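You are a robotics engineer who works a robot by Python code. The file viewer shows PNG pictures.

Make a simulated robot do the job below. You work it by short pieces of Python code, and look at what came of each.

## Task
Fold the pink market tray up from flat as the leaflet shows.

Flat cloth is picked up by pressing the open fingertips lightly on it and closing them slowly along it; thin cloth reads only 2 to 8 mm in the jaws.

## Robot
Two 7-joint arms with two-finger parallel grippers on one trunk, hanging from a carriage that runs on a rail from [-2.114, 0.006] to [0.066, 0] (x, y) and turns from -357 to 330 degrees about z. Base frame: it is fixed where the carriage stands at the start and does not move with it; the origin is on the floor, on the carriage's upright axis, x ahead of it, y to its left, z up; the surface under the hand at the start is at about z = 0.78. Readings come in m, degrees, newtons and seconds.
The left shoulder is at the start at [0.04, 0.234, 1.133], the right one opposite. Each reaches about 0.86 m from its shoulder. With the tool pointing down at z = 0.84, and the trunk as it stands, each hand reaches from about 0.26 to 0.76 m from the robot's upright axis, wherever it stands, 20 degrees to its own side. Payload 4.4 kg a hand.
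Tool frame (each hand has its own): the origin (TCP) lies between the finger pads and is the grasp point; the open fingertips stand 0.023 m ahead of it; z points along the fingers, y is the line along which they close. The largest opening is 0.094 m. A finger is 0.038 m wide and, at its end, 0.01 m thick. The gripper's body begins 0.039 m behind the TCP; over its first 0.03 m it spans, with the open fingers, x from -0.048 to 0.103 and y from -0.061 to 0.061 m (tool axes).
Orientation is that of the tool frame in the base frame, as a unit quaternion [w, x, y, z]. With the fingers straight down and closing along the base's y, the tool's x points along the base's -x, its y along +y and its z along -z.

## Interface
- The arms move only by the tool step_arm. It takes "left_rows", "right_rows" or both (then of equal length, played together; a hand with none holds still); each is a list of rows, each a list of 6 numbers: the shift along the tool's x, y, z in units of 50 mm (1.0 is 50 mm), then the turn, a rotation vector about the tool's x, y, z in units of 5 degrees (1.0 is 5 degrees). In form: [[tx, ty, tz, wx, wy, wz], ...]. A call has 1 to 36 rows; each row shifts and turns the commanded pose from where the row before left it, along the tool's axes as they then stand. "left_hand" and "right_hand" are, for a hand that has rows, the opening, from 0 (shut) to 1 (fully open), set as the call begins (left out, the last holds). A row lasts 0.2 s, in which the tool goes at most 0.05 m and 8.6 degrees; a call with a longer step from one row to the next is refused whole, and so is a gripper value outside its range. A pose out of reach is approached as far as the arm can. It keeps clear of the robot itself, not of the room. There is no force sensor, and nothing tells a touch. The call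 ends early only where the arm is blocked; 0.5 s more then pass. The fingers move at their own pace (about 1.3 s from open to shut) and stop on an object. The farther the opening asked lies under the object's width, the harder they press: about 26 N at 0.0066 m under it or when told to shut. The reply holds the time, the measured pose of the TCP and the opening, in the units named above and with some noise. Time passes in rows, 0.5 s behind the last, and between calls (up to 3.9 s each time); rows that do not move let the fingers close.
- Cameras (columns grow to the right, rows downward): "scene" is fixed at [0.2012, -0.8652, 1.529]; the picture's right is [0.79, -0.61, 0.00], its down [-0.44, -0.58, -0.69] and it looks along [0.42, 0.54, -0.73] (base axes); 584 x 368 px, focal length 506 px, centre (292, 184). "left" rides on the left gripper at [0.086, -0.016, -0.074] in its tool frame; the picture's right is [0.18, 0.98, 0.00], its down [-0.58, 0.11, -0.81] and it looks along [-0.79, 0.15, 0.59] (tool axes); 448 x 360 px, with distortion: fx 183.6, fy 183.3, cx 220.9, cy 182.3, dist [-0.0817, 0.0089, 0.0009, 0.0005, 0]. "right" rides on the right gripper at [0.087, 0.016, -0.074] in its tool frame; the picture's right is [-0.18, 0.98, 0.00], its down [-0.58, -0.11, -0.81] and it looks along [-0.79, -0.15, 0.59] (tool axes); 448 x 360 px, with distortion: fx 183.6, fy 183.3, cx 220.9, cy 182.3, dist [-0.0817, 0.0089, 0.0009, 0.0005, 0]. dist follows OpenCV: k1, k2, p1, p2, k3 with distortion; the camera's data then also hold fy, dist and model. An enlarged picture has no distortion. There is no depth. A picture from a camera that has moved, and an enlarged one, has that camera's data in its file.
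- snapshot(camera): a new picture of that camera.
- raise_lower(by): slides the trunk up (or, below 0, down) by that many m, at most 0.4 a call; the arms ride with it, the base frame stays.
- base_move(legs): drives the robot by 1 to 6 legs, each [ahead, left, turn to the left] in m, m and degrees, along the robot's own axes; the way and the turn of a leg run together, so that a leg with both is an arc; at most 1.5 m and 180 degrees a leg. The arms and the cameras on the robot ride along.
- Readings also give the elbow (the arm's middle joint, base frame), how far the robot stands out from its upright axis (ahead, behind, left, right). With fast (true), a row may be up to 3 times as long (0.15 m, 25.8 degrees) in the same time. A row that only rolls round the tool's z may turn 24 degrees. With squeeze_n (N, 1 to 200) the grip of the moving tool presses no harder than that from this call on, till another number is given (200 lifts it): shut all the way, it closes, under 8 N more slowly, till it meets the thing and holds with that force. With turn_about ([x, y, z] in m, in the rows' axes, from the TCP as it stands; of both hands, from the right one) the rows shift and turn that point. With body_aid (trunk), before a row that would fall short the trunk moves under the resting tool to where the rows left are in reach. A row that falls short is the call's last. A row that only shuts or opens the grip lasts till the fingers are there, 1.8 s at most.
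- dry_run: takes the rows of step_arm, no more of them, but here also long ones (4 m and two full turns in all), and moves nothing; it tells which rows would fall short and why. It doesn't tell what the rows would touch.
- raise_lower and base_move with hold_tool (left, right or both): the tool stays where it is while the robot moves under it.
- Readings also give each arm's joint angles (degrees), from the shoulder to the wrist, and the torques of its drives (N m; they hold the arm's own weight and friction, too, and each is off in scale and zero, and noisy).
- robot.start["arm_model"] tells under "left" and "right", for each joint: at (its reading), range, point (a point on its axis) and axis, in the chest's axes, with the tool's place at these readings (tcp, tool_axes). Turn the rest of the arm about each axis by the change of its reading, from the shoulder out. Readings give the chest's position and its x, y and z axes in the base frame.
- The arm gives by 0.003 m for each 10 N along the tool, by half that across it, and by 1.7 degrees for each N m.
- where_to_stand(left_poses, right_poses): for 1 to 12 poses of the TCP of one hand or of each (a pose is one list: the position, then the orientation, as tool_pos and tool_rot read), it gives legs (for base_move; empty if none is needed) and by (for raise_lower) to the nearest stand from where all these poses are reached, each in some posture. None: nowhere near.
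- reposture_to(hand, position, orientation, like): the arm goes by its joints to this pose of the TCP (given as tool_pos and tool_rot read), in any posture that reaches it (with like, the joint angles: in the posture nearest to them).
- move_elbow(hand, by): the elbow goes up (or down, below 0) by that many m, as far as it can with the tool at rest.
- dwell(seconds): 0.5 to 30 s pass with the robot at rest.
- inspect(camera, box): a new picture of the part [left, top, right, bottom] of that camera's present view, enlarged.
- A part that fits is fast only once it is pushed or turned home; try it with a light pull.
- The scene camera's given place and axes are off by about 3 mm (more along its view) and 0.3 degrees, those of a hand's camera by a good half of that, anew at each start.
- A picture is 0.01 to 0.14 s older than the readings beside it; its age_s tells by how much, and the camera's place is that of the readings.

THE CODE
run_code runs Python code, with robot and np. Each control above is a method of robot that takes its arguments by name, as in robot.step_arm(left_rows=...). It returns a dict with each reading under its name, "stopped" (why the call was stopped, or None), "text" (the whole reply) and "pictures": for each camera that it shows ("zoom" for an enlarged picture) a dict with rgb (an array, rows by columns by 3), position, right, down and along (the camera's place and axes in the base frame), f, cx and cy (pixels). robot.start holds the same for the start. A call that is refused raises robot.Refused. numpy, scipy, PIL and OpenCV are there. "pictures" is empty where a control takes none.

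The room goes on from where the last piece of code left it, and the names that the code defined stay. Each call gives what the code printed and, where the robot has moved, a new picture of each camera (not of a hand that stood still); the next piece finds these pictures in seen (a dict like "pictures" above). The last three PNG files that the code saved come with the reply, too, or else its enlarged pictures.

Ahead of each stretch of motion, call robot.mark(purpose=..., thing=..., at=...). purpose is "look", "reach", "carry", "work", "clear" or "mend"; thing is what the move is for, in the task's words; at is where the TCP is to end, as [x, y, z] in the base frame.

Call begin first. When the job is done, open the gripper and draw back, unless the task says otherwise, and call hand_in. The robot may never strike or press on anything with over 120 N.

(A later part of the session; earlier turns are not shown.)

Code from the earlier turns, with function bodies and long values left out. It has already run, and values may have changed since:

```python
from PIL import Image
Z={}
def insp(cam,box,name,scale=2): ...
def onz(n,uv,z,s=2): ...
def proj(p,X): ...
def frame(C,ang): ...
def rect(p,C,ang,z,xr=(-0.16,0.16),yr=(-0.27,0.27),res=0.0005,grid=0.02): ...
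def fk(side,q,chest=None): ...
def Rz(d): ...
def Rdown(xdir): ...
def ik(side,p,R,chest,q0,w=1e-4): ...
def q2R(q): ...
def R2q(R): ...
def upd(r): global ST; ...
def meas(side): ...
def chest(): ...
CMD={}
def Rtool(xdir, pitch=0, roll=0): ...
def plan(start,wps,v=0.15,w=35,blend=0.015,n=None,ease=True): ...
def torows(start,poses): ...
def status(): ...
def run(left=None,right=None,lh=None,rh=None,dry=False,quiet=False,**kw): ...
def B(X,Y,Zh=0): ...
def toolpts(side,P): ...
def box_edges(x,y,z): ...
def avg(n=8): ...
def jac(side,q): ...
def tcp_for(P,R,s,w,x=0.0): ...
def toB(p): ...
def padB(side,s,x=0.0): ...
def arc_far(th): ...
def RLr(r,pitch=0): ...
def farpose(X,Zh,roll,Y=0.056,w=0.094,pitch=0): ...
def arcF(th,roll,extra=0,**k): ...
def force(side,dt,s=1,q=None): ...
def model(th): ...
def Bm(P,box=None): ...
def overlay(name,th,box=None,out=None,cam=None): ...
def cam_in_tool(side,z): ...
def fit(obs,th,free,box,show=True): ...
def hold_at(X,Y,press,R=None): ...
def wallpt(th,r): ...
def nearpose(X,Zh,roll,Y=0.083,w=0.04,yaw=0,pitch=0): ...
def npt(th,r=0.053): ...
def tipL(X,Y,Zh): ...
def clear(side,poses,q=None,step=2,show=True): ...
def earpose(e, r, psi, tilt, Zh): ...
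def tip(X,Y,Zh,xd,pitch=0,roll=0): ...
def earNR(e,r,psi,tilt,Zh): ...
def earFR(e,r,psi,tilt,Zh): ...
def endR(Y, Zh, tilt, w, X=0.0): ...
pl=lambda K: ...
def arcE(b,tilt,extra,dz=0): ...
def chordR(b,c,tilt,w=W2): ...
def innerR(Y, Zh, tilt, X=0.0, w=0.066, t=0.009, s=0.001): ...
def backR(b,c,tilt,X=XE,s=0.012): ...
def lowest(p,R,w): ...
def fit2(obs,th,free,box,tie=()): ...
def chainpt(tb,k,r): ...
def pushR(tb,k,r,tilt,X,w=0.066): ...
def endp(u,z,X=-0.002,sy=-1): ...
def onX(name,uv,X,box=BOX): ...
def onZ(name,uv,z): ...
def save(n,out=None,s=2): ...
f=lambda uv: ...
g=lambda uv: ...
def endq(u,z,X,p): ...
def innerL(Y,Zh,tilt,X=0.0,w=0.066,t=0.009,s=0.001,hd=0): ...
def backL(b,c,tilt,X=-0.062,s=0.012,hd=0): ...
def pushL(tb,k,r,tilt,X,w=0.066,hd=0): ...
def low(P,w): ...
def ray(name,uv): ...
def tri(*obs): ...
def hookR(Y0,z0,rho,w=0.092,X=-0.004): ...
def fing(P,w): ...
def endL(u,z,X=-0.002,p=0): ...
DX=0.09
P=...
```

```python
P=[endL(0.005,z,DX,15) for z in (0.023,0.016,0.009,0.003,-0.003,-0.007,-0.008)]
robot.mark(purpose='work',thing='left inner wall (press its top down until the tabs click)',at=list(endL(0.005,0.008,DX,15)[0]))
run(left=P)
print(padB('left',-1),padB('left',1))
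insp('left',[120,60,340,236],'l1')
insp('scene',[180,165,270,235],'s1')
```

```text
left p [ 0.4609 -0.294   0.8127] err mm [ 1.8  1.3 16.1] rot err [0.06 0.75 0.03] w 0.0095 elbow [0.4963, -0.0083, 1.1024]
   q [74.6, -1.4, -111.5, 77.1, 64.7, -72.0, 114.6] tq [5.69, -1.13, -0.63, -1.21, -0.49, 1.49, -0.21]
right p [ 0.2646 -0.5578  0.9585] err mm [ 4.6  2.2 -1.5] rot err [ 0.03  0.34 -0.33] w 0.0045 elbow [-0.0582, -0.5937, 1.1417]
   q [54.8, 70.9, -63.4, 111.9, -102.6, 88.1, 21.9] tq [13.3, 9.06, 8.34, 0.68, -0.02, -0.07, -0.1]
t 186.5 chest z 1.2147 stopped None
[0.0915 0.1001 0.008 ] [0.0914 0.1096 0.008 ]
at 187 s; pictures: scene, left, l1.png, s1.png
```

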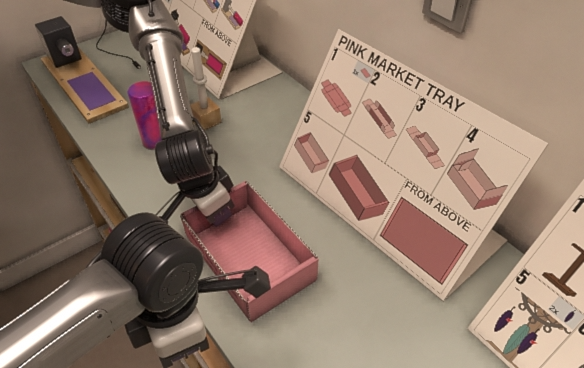

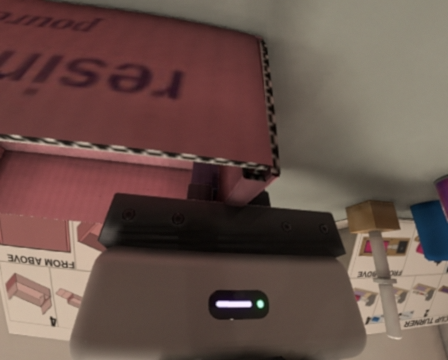

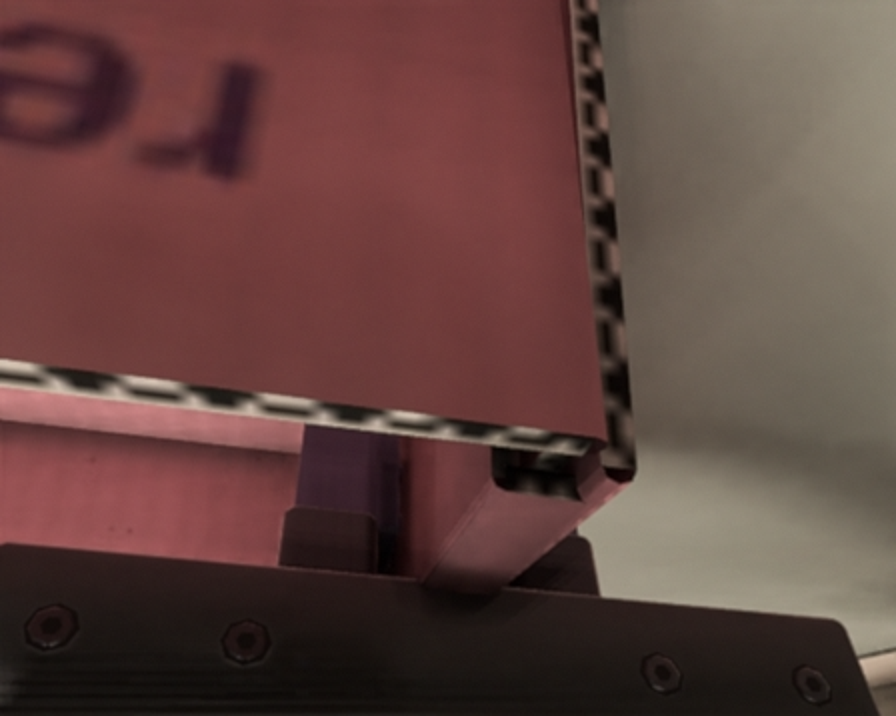

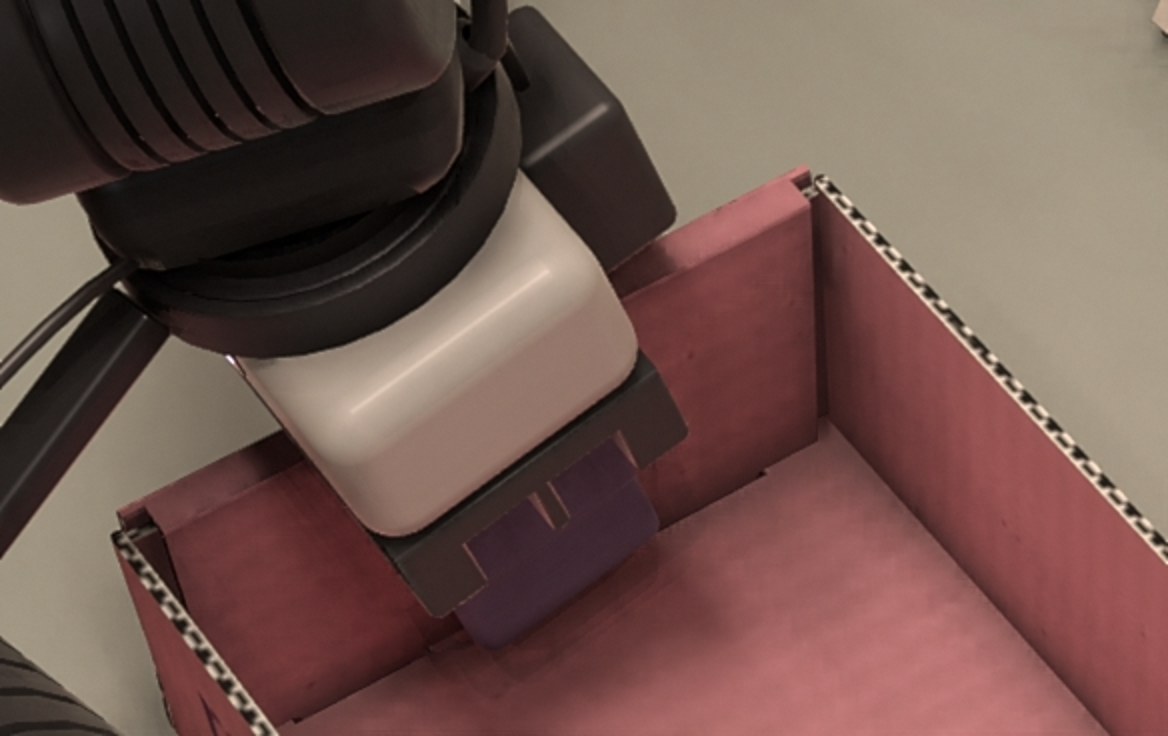

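```python
P=[endL(0.005,-0.008,DX,15),endL(0.005,-0.002,DX,15),endL(0.005,0.010,DX,15),endL(0.006,0.024,DX,13),endL(0.007,0.038,DX,10)]
robot.mark(purpose='clear',thing='pink market tray (let go and draw back)',at=[0.38,-0.17,0.99])
run(left=P,lh=0.04/0.094)
insp('left',[100,10,340,202],'l1')
insp('scene',[175,160,335,330],'s1')
```

```text
left p [ 0.4608 -0.294   0.8446] err mm [-0.2  3.3  1.5] rot err [-0.01 -0.1   0.03] w 0.0407 elbow [0.5077, 0.0047, 1.1224]
   q [77.3, 0.7, -108.5, 79.8, 70.1, -73.2, 111.9] tq [19.41, -2.33, 9.09, 1.85, -0.17, 0.03, -0.14]
right p [ 0.2637 -0.5585  0.9576] err mm [ 3.7  1.5 -2.4] rot err [ 0.03  0.34 -0.33] w 0.0045 elbow [-0.0582, -0.5937, 1.1417]
   q [54.9, 70.9, -63.4, 112.0, -102.5, 88.2, 21.9] tq [13.23, 9.09, 8.33, 0.71, -0.04, -0.1, -0.09]
t 189.5 chest z 1.215 stopped None
at 189 s; pictures: scene, left, l1.png, s1.png
```

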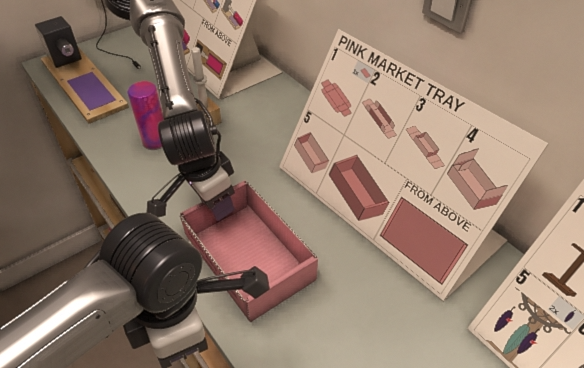

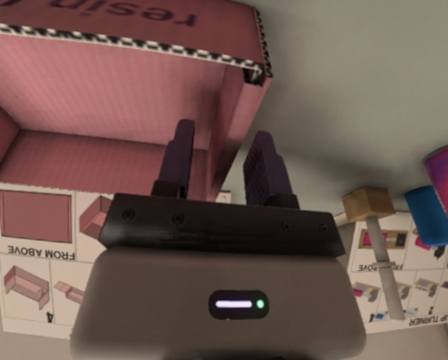

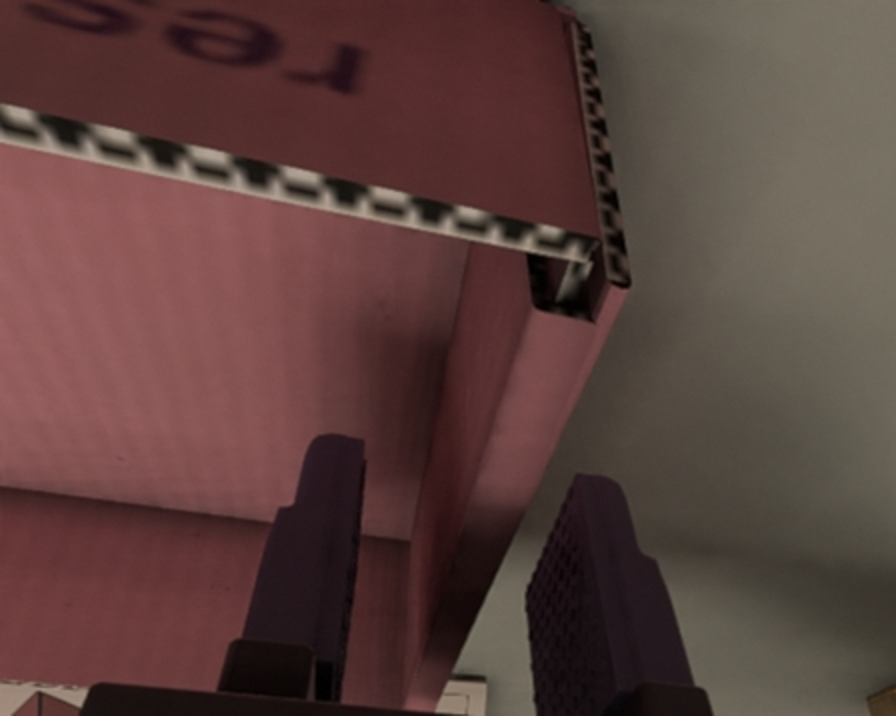

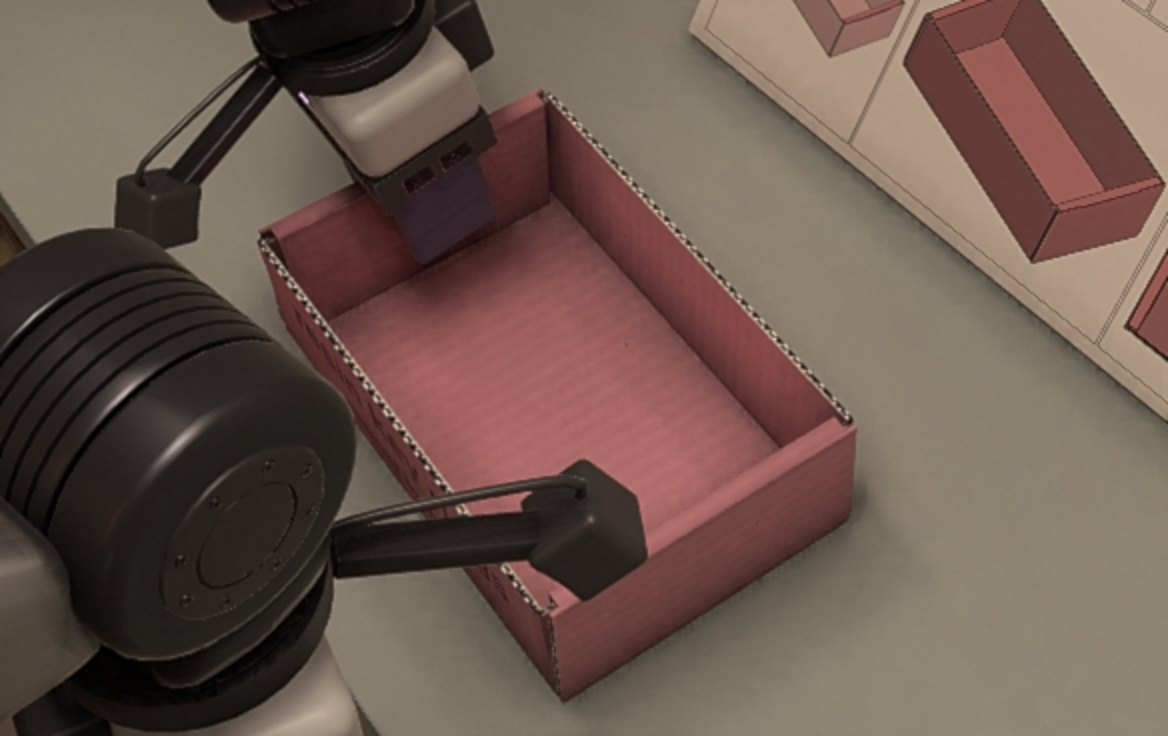

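```python
insp('left',[0,20,110,200],'l2')
insp('scene',[280,235,330,290],'s2')
insp('scene',[225,280,275,325],'s3')
```

```text
at 189 s; pictures: l2.png, s2.png, s3.png
```

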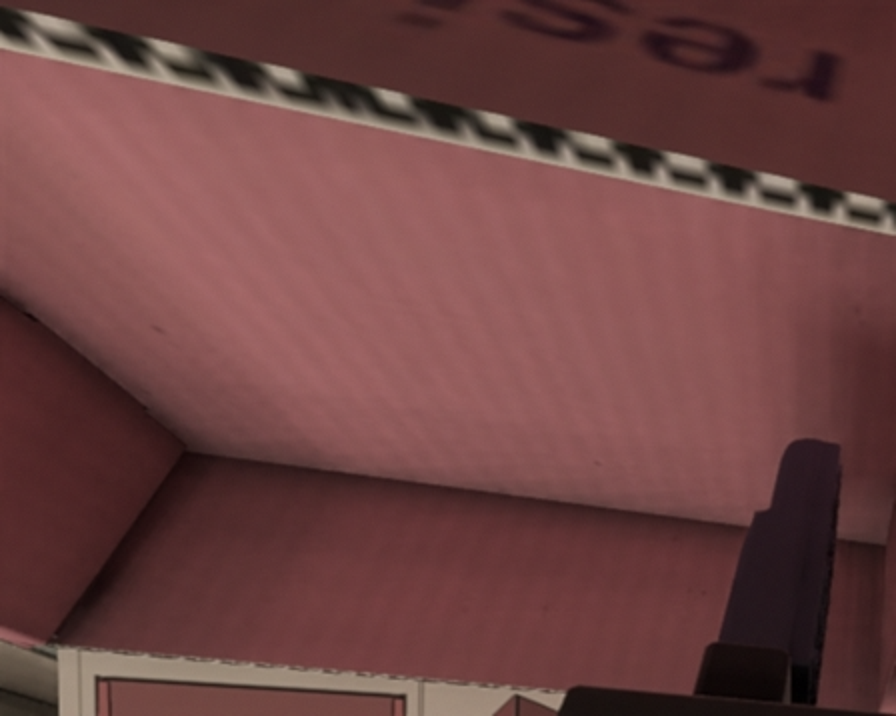

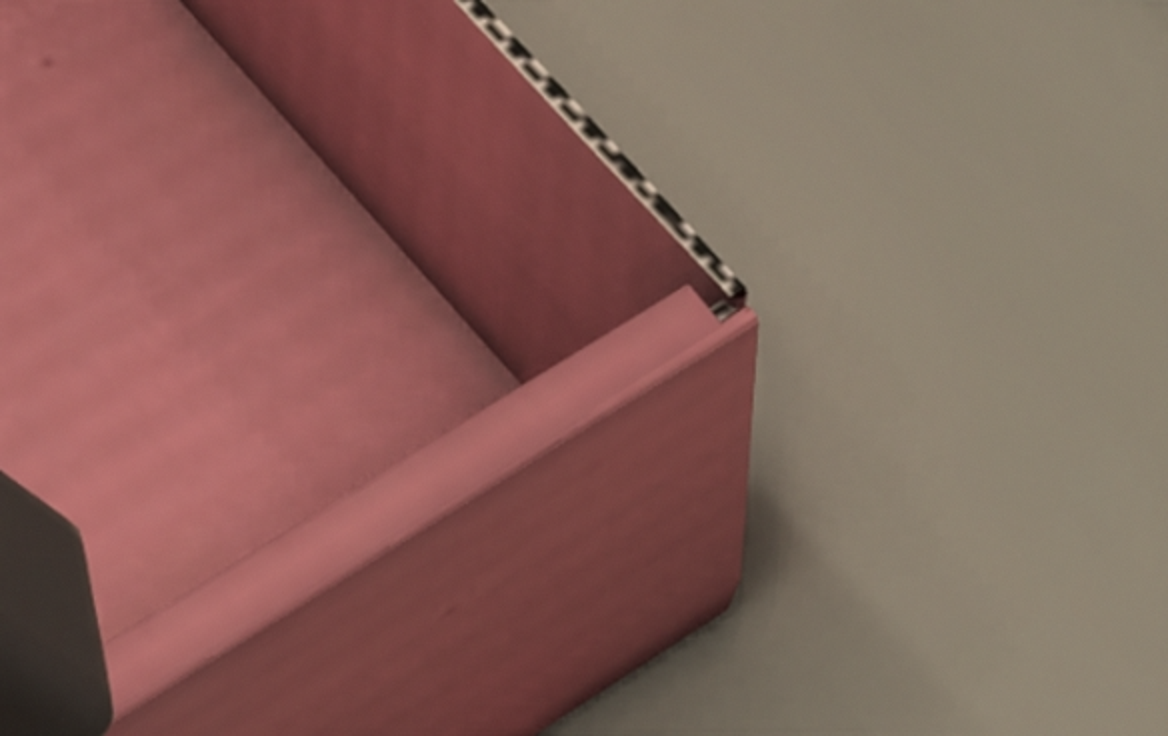

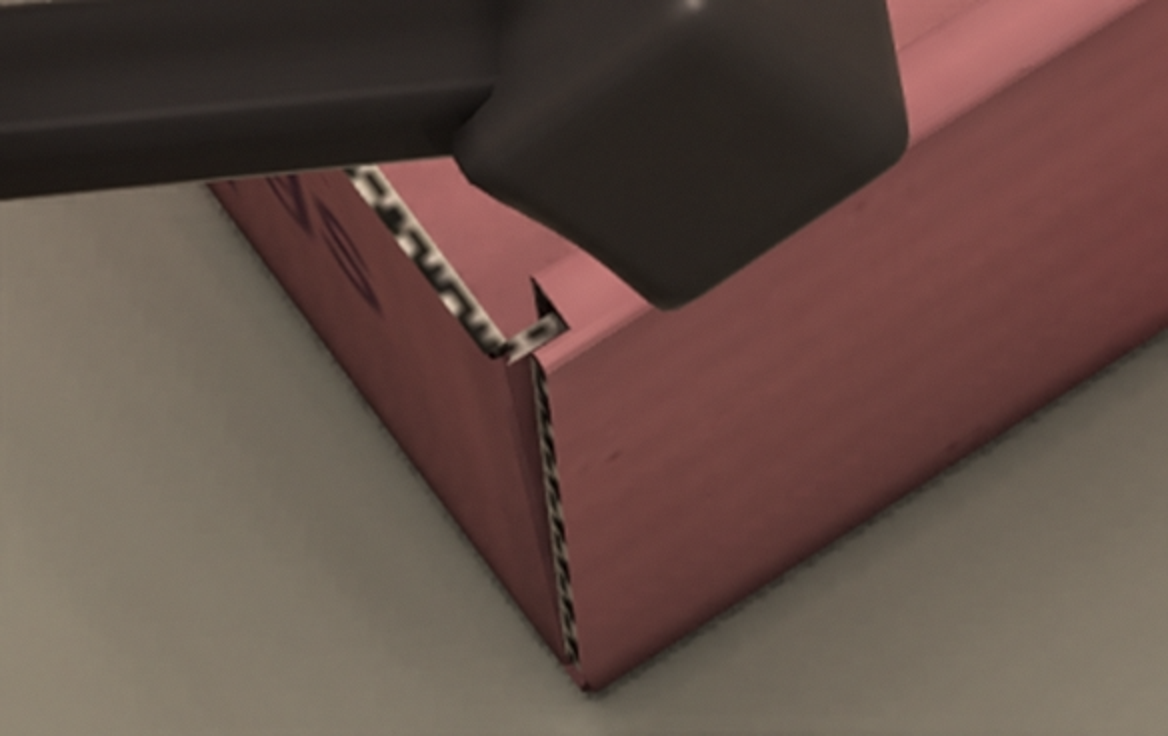

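```python
zt=0.0615
nb=onZ('s3',(585,690),-0.002);nt=onZ('s3',(500,348),zt);et=onZ('s3',(540,366),zt)
fb=onZ('s2',(737,600),-0.002);ft=onZ('s2',(738,293),zt);ef=onZ('s2',(756,316),zt)
print(nb.round(4),nt.round(4),et.round(4));print(fb.round(4),ft.round(4),ef.round(4))
c=(et+ef)/2;ex=(ef-et)/np.linalg.norm(ef-et)
print('E width',np.linalg.norm(ef-et),'wall tops from centre',(nt-c)@ex,(ft-c)@ex,'bottom width',np.linalg.norm(fb-nb))
print('left cam: near wall top',onZ('l1',(590,250),zt),'E top',onZ('l1',(620,283),zt),'E bottom',onZ('l1',(580,22),0))
```

```text
[ 0.0206 -0.1099 -0.002 ] [ 0.0179 -0.1065  0.0615] [ 0.0199 -0.1104  0.0615]
[ 0.1567 -0.1105 -0.002 ] [ 0.157  -0.1067  0.0615] [ 0.1567 -0.1107  0.0615]
E width 0.13684908905196394 wall tops from centre -0.07042077716928898 0.0687456561405139 bottom width 0.13612671453835432
left cam: near wall top [0.0189 0.1052 0.0615] E top [0.0213 0.1093 0.0615] E bottom [ 0.0225  0.1096 -0.    ]
at 189 s; pictures: none, as the robot has not moved
```

```python
end=(np.array([0.37,-0.19,0.98]),Rtool(165,0,0))
PL=plan(CMD['left'],[endL(0.006,0.09,DX,6),end],v=0.14,w=30,blend=0.012)
clear('left',PL);print(low(PL,0.094)[:5]);run(left=PL,dry=True)
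robot.mark(purpose='clear',thing='pink market tray (draw back, grippers open)',at=list(end[0]))
run(left=PL,right=[CMD['right']],lh=1.0,rh=1.0)
insp('scene',[165,165,335,330],'s1')
insp('scene',[180,175,260,240],'s2')
insp('scene',[0,0,300,190],'s3')
```

```text
{'bottle': (np.float64(0.124), array([ 0.461, -0.297,  0.851]), array([0.509, 0.001, 1.125])), 'post': (np.float64(0.127), array([ 0.461, -0.297,  0.851]), array([0.509, 0.001, 1.125])), 'blue': (np.float64(0.175), array([ 0.461, -0.297,  0.851]), array([0.509, 0.001, 1.125]))} q end [  88.   14. -101.  116.   83.  -81.  115.]
[[0.109 0.045 0.159 0.043]
 [0.109 0.045 0.159 0.062]
 [0.107 0.048 0.162 0.088]
 [0.094 0.063 0.179 0.103]
 [0.08  0.08  0.196 0.117]]
every row is in reach
left p [ 0.3716 -0.1895  0.9809] err mm [1.6 0.5 0.9] rot err [ 0.1  -0.13  0.05] w 0.0943 elbow [0.5517, 0.0743, 1.1919]
   q [87.4, 14.4, -99.8, 116.7, 83.0, -82.0, 115.3] tq [17.64, -0.29, 9.8, 1.11, 0.1, -0.03, -0.09]
right p [ 0.2637 -0.5583  0.9574] err mm [ 3.7  1.7 -2.6] rot err [-0.28  0.71 -0.44] w 0.0939 elbow [-0.0603, -0.5923, 1.1418]
   q [54.9, 70.8, -63.5, 112.0, -102.9, 88.4, 22.1] tq [13.65, 9.24, 8.3, 0.79, -0.06, -0.06, -0.1]
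t 191.9 chest z 1.2148 stopped None
at 192 s; pictures: scene, right, left, s1.png, s2.png, s3.png
```

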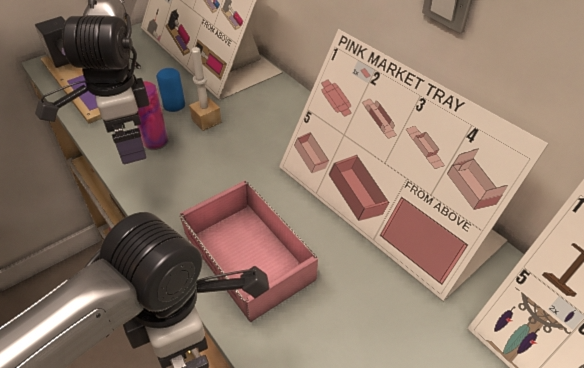

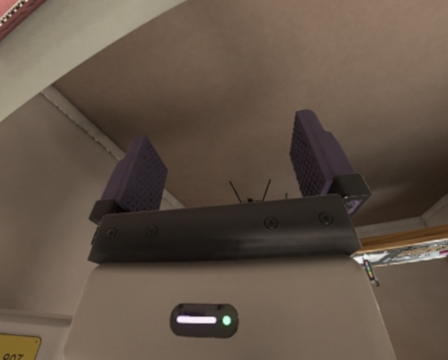

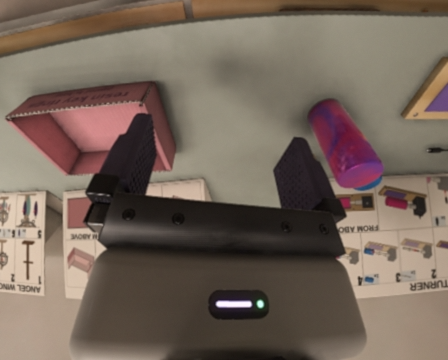

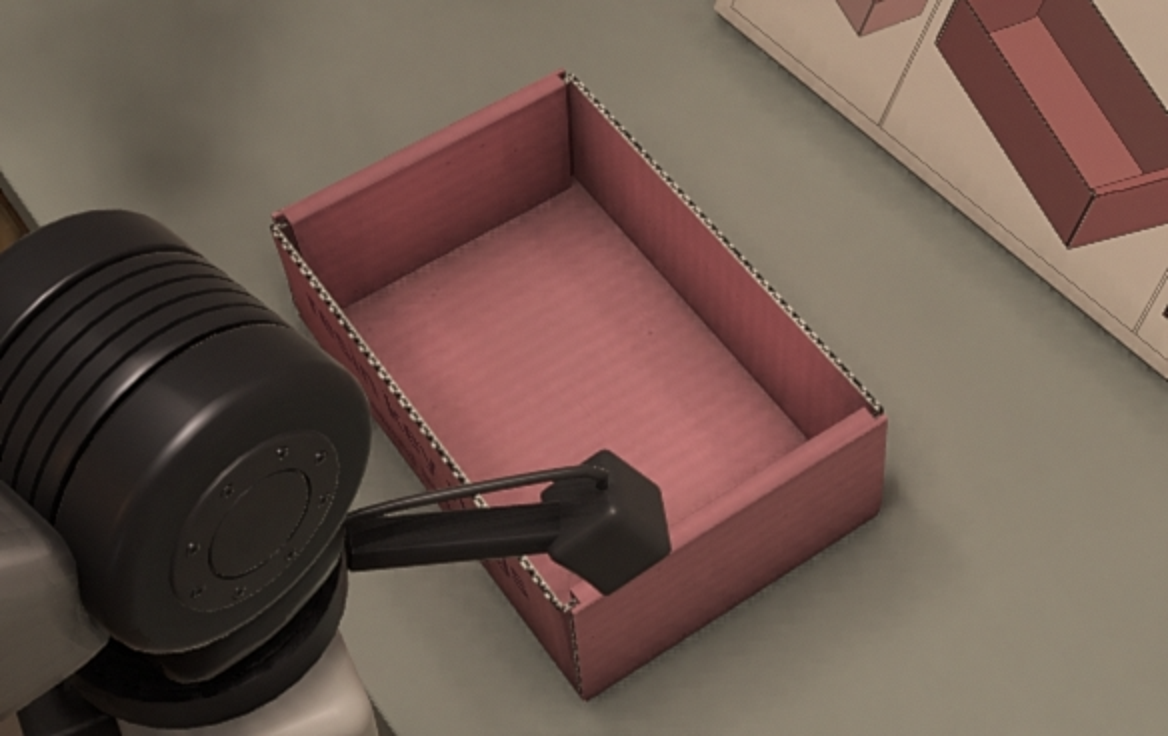

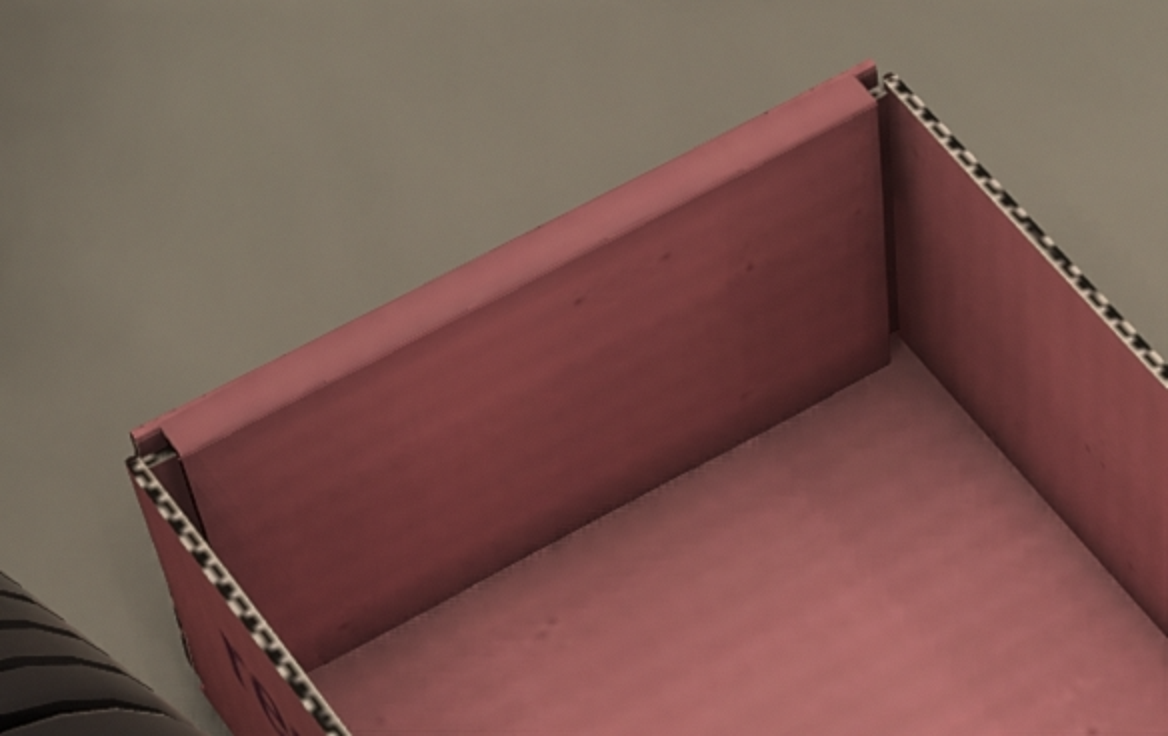

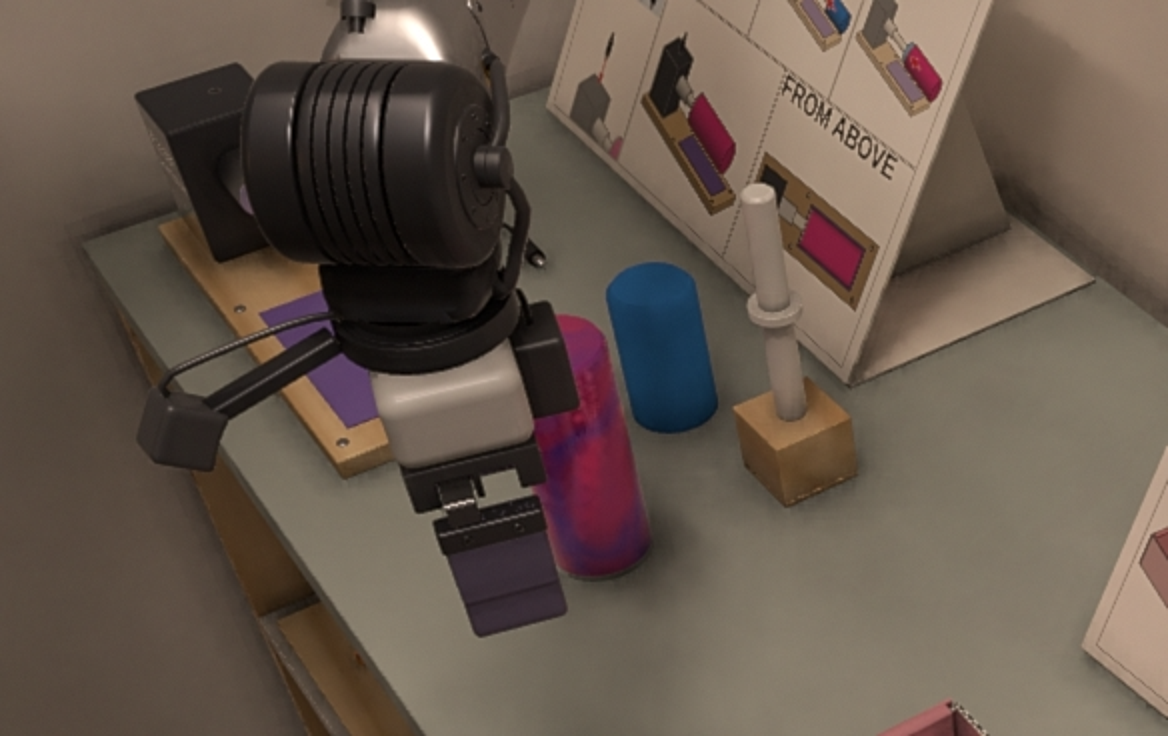

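```python
before=Z['s1']['rgb'].astype(int)
upd(robot.dwell(seconds=5))
z=insp('scene',[165,165,335,330],'s1')
print('change',np.abs(z['rgb'].astype(int)-before).mean())
insp('left',[0,90,100,185],'l2')
now=robot.snapshot(camera='scene')['pictures']['scene']['rgb'];st=robot.start['pictures']['scene']['rgb']
Image.fromarray(np.vstack([st,now])).resize((876,1104),Image.BICUBIC).save('cmp.png')
```

```text
change 0.9623815018860433
at 197 s; pictures: scene, s1.png, l2.png, cmp.png
```

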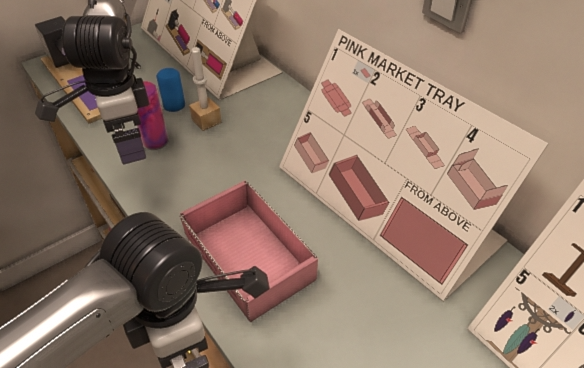

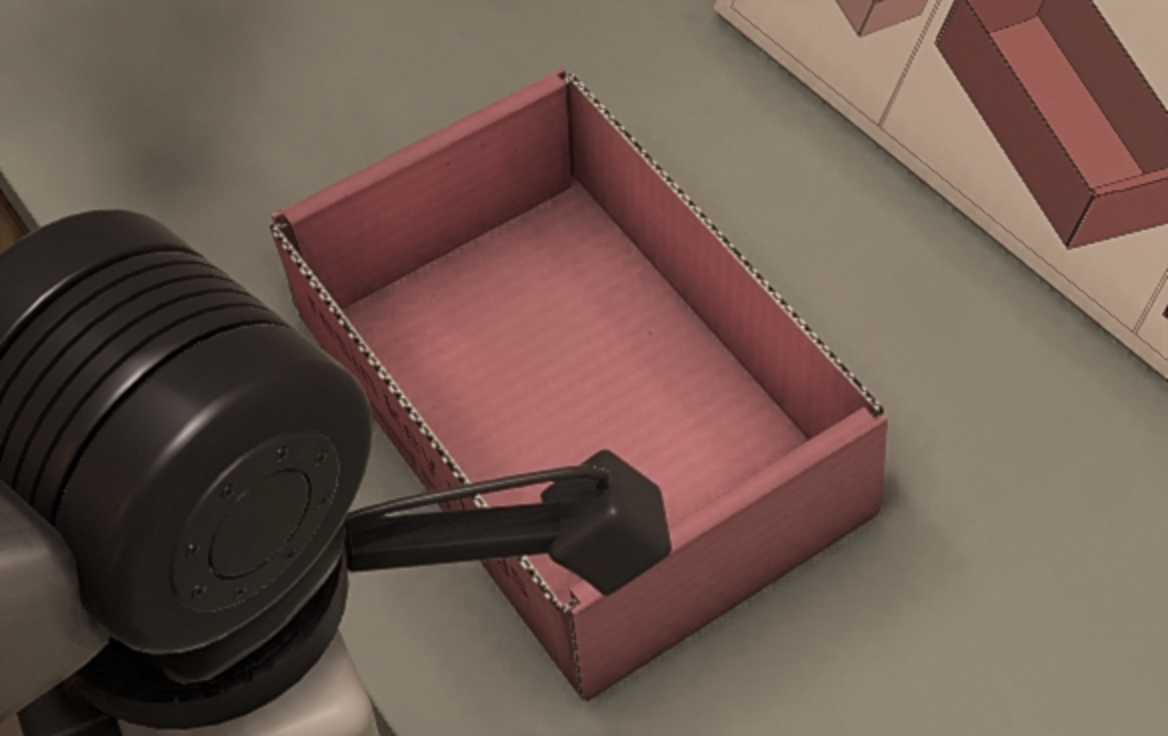

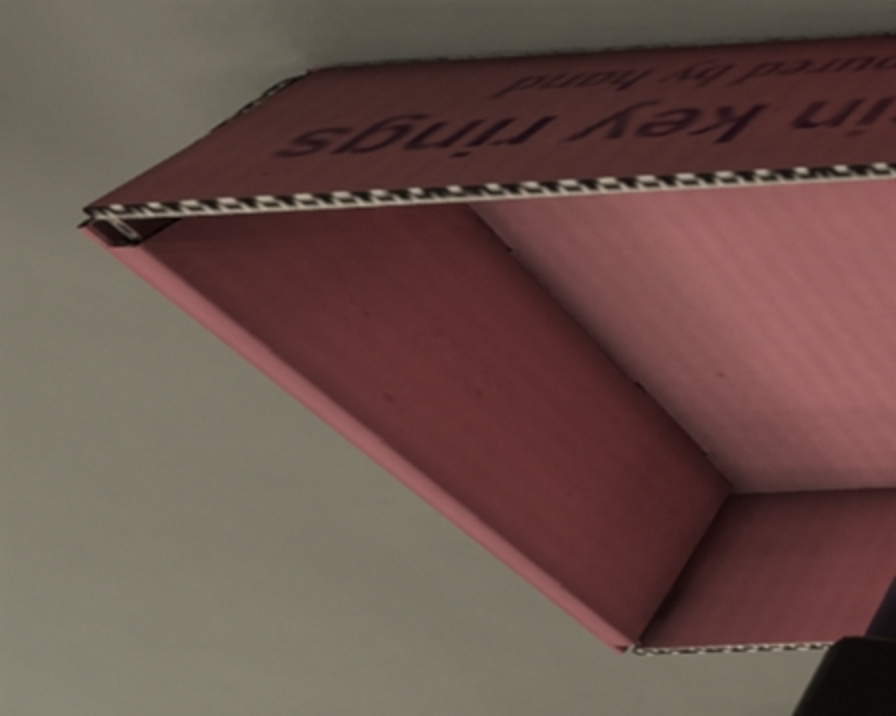

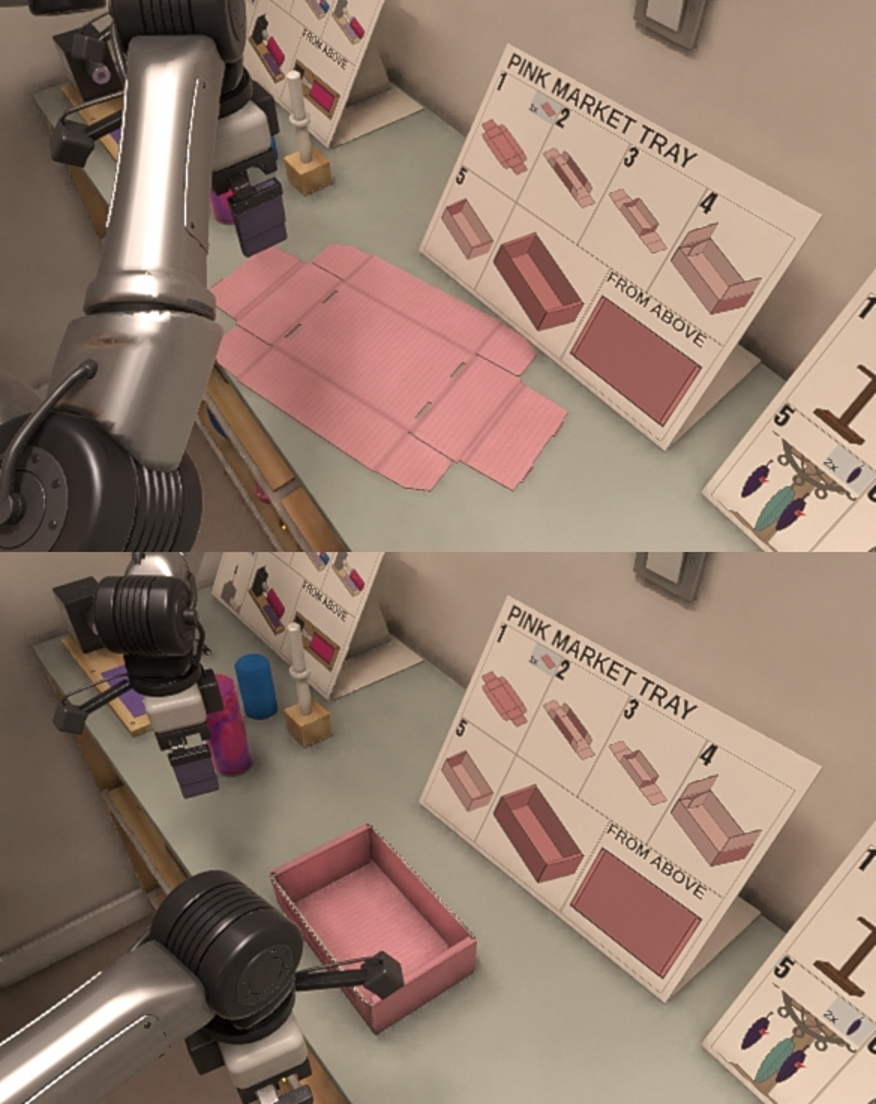

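Request:
hand_in()

```text
Handed in.
```

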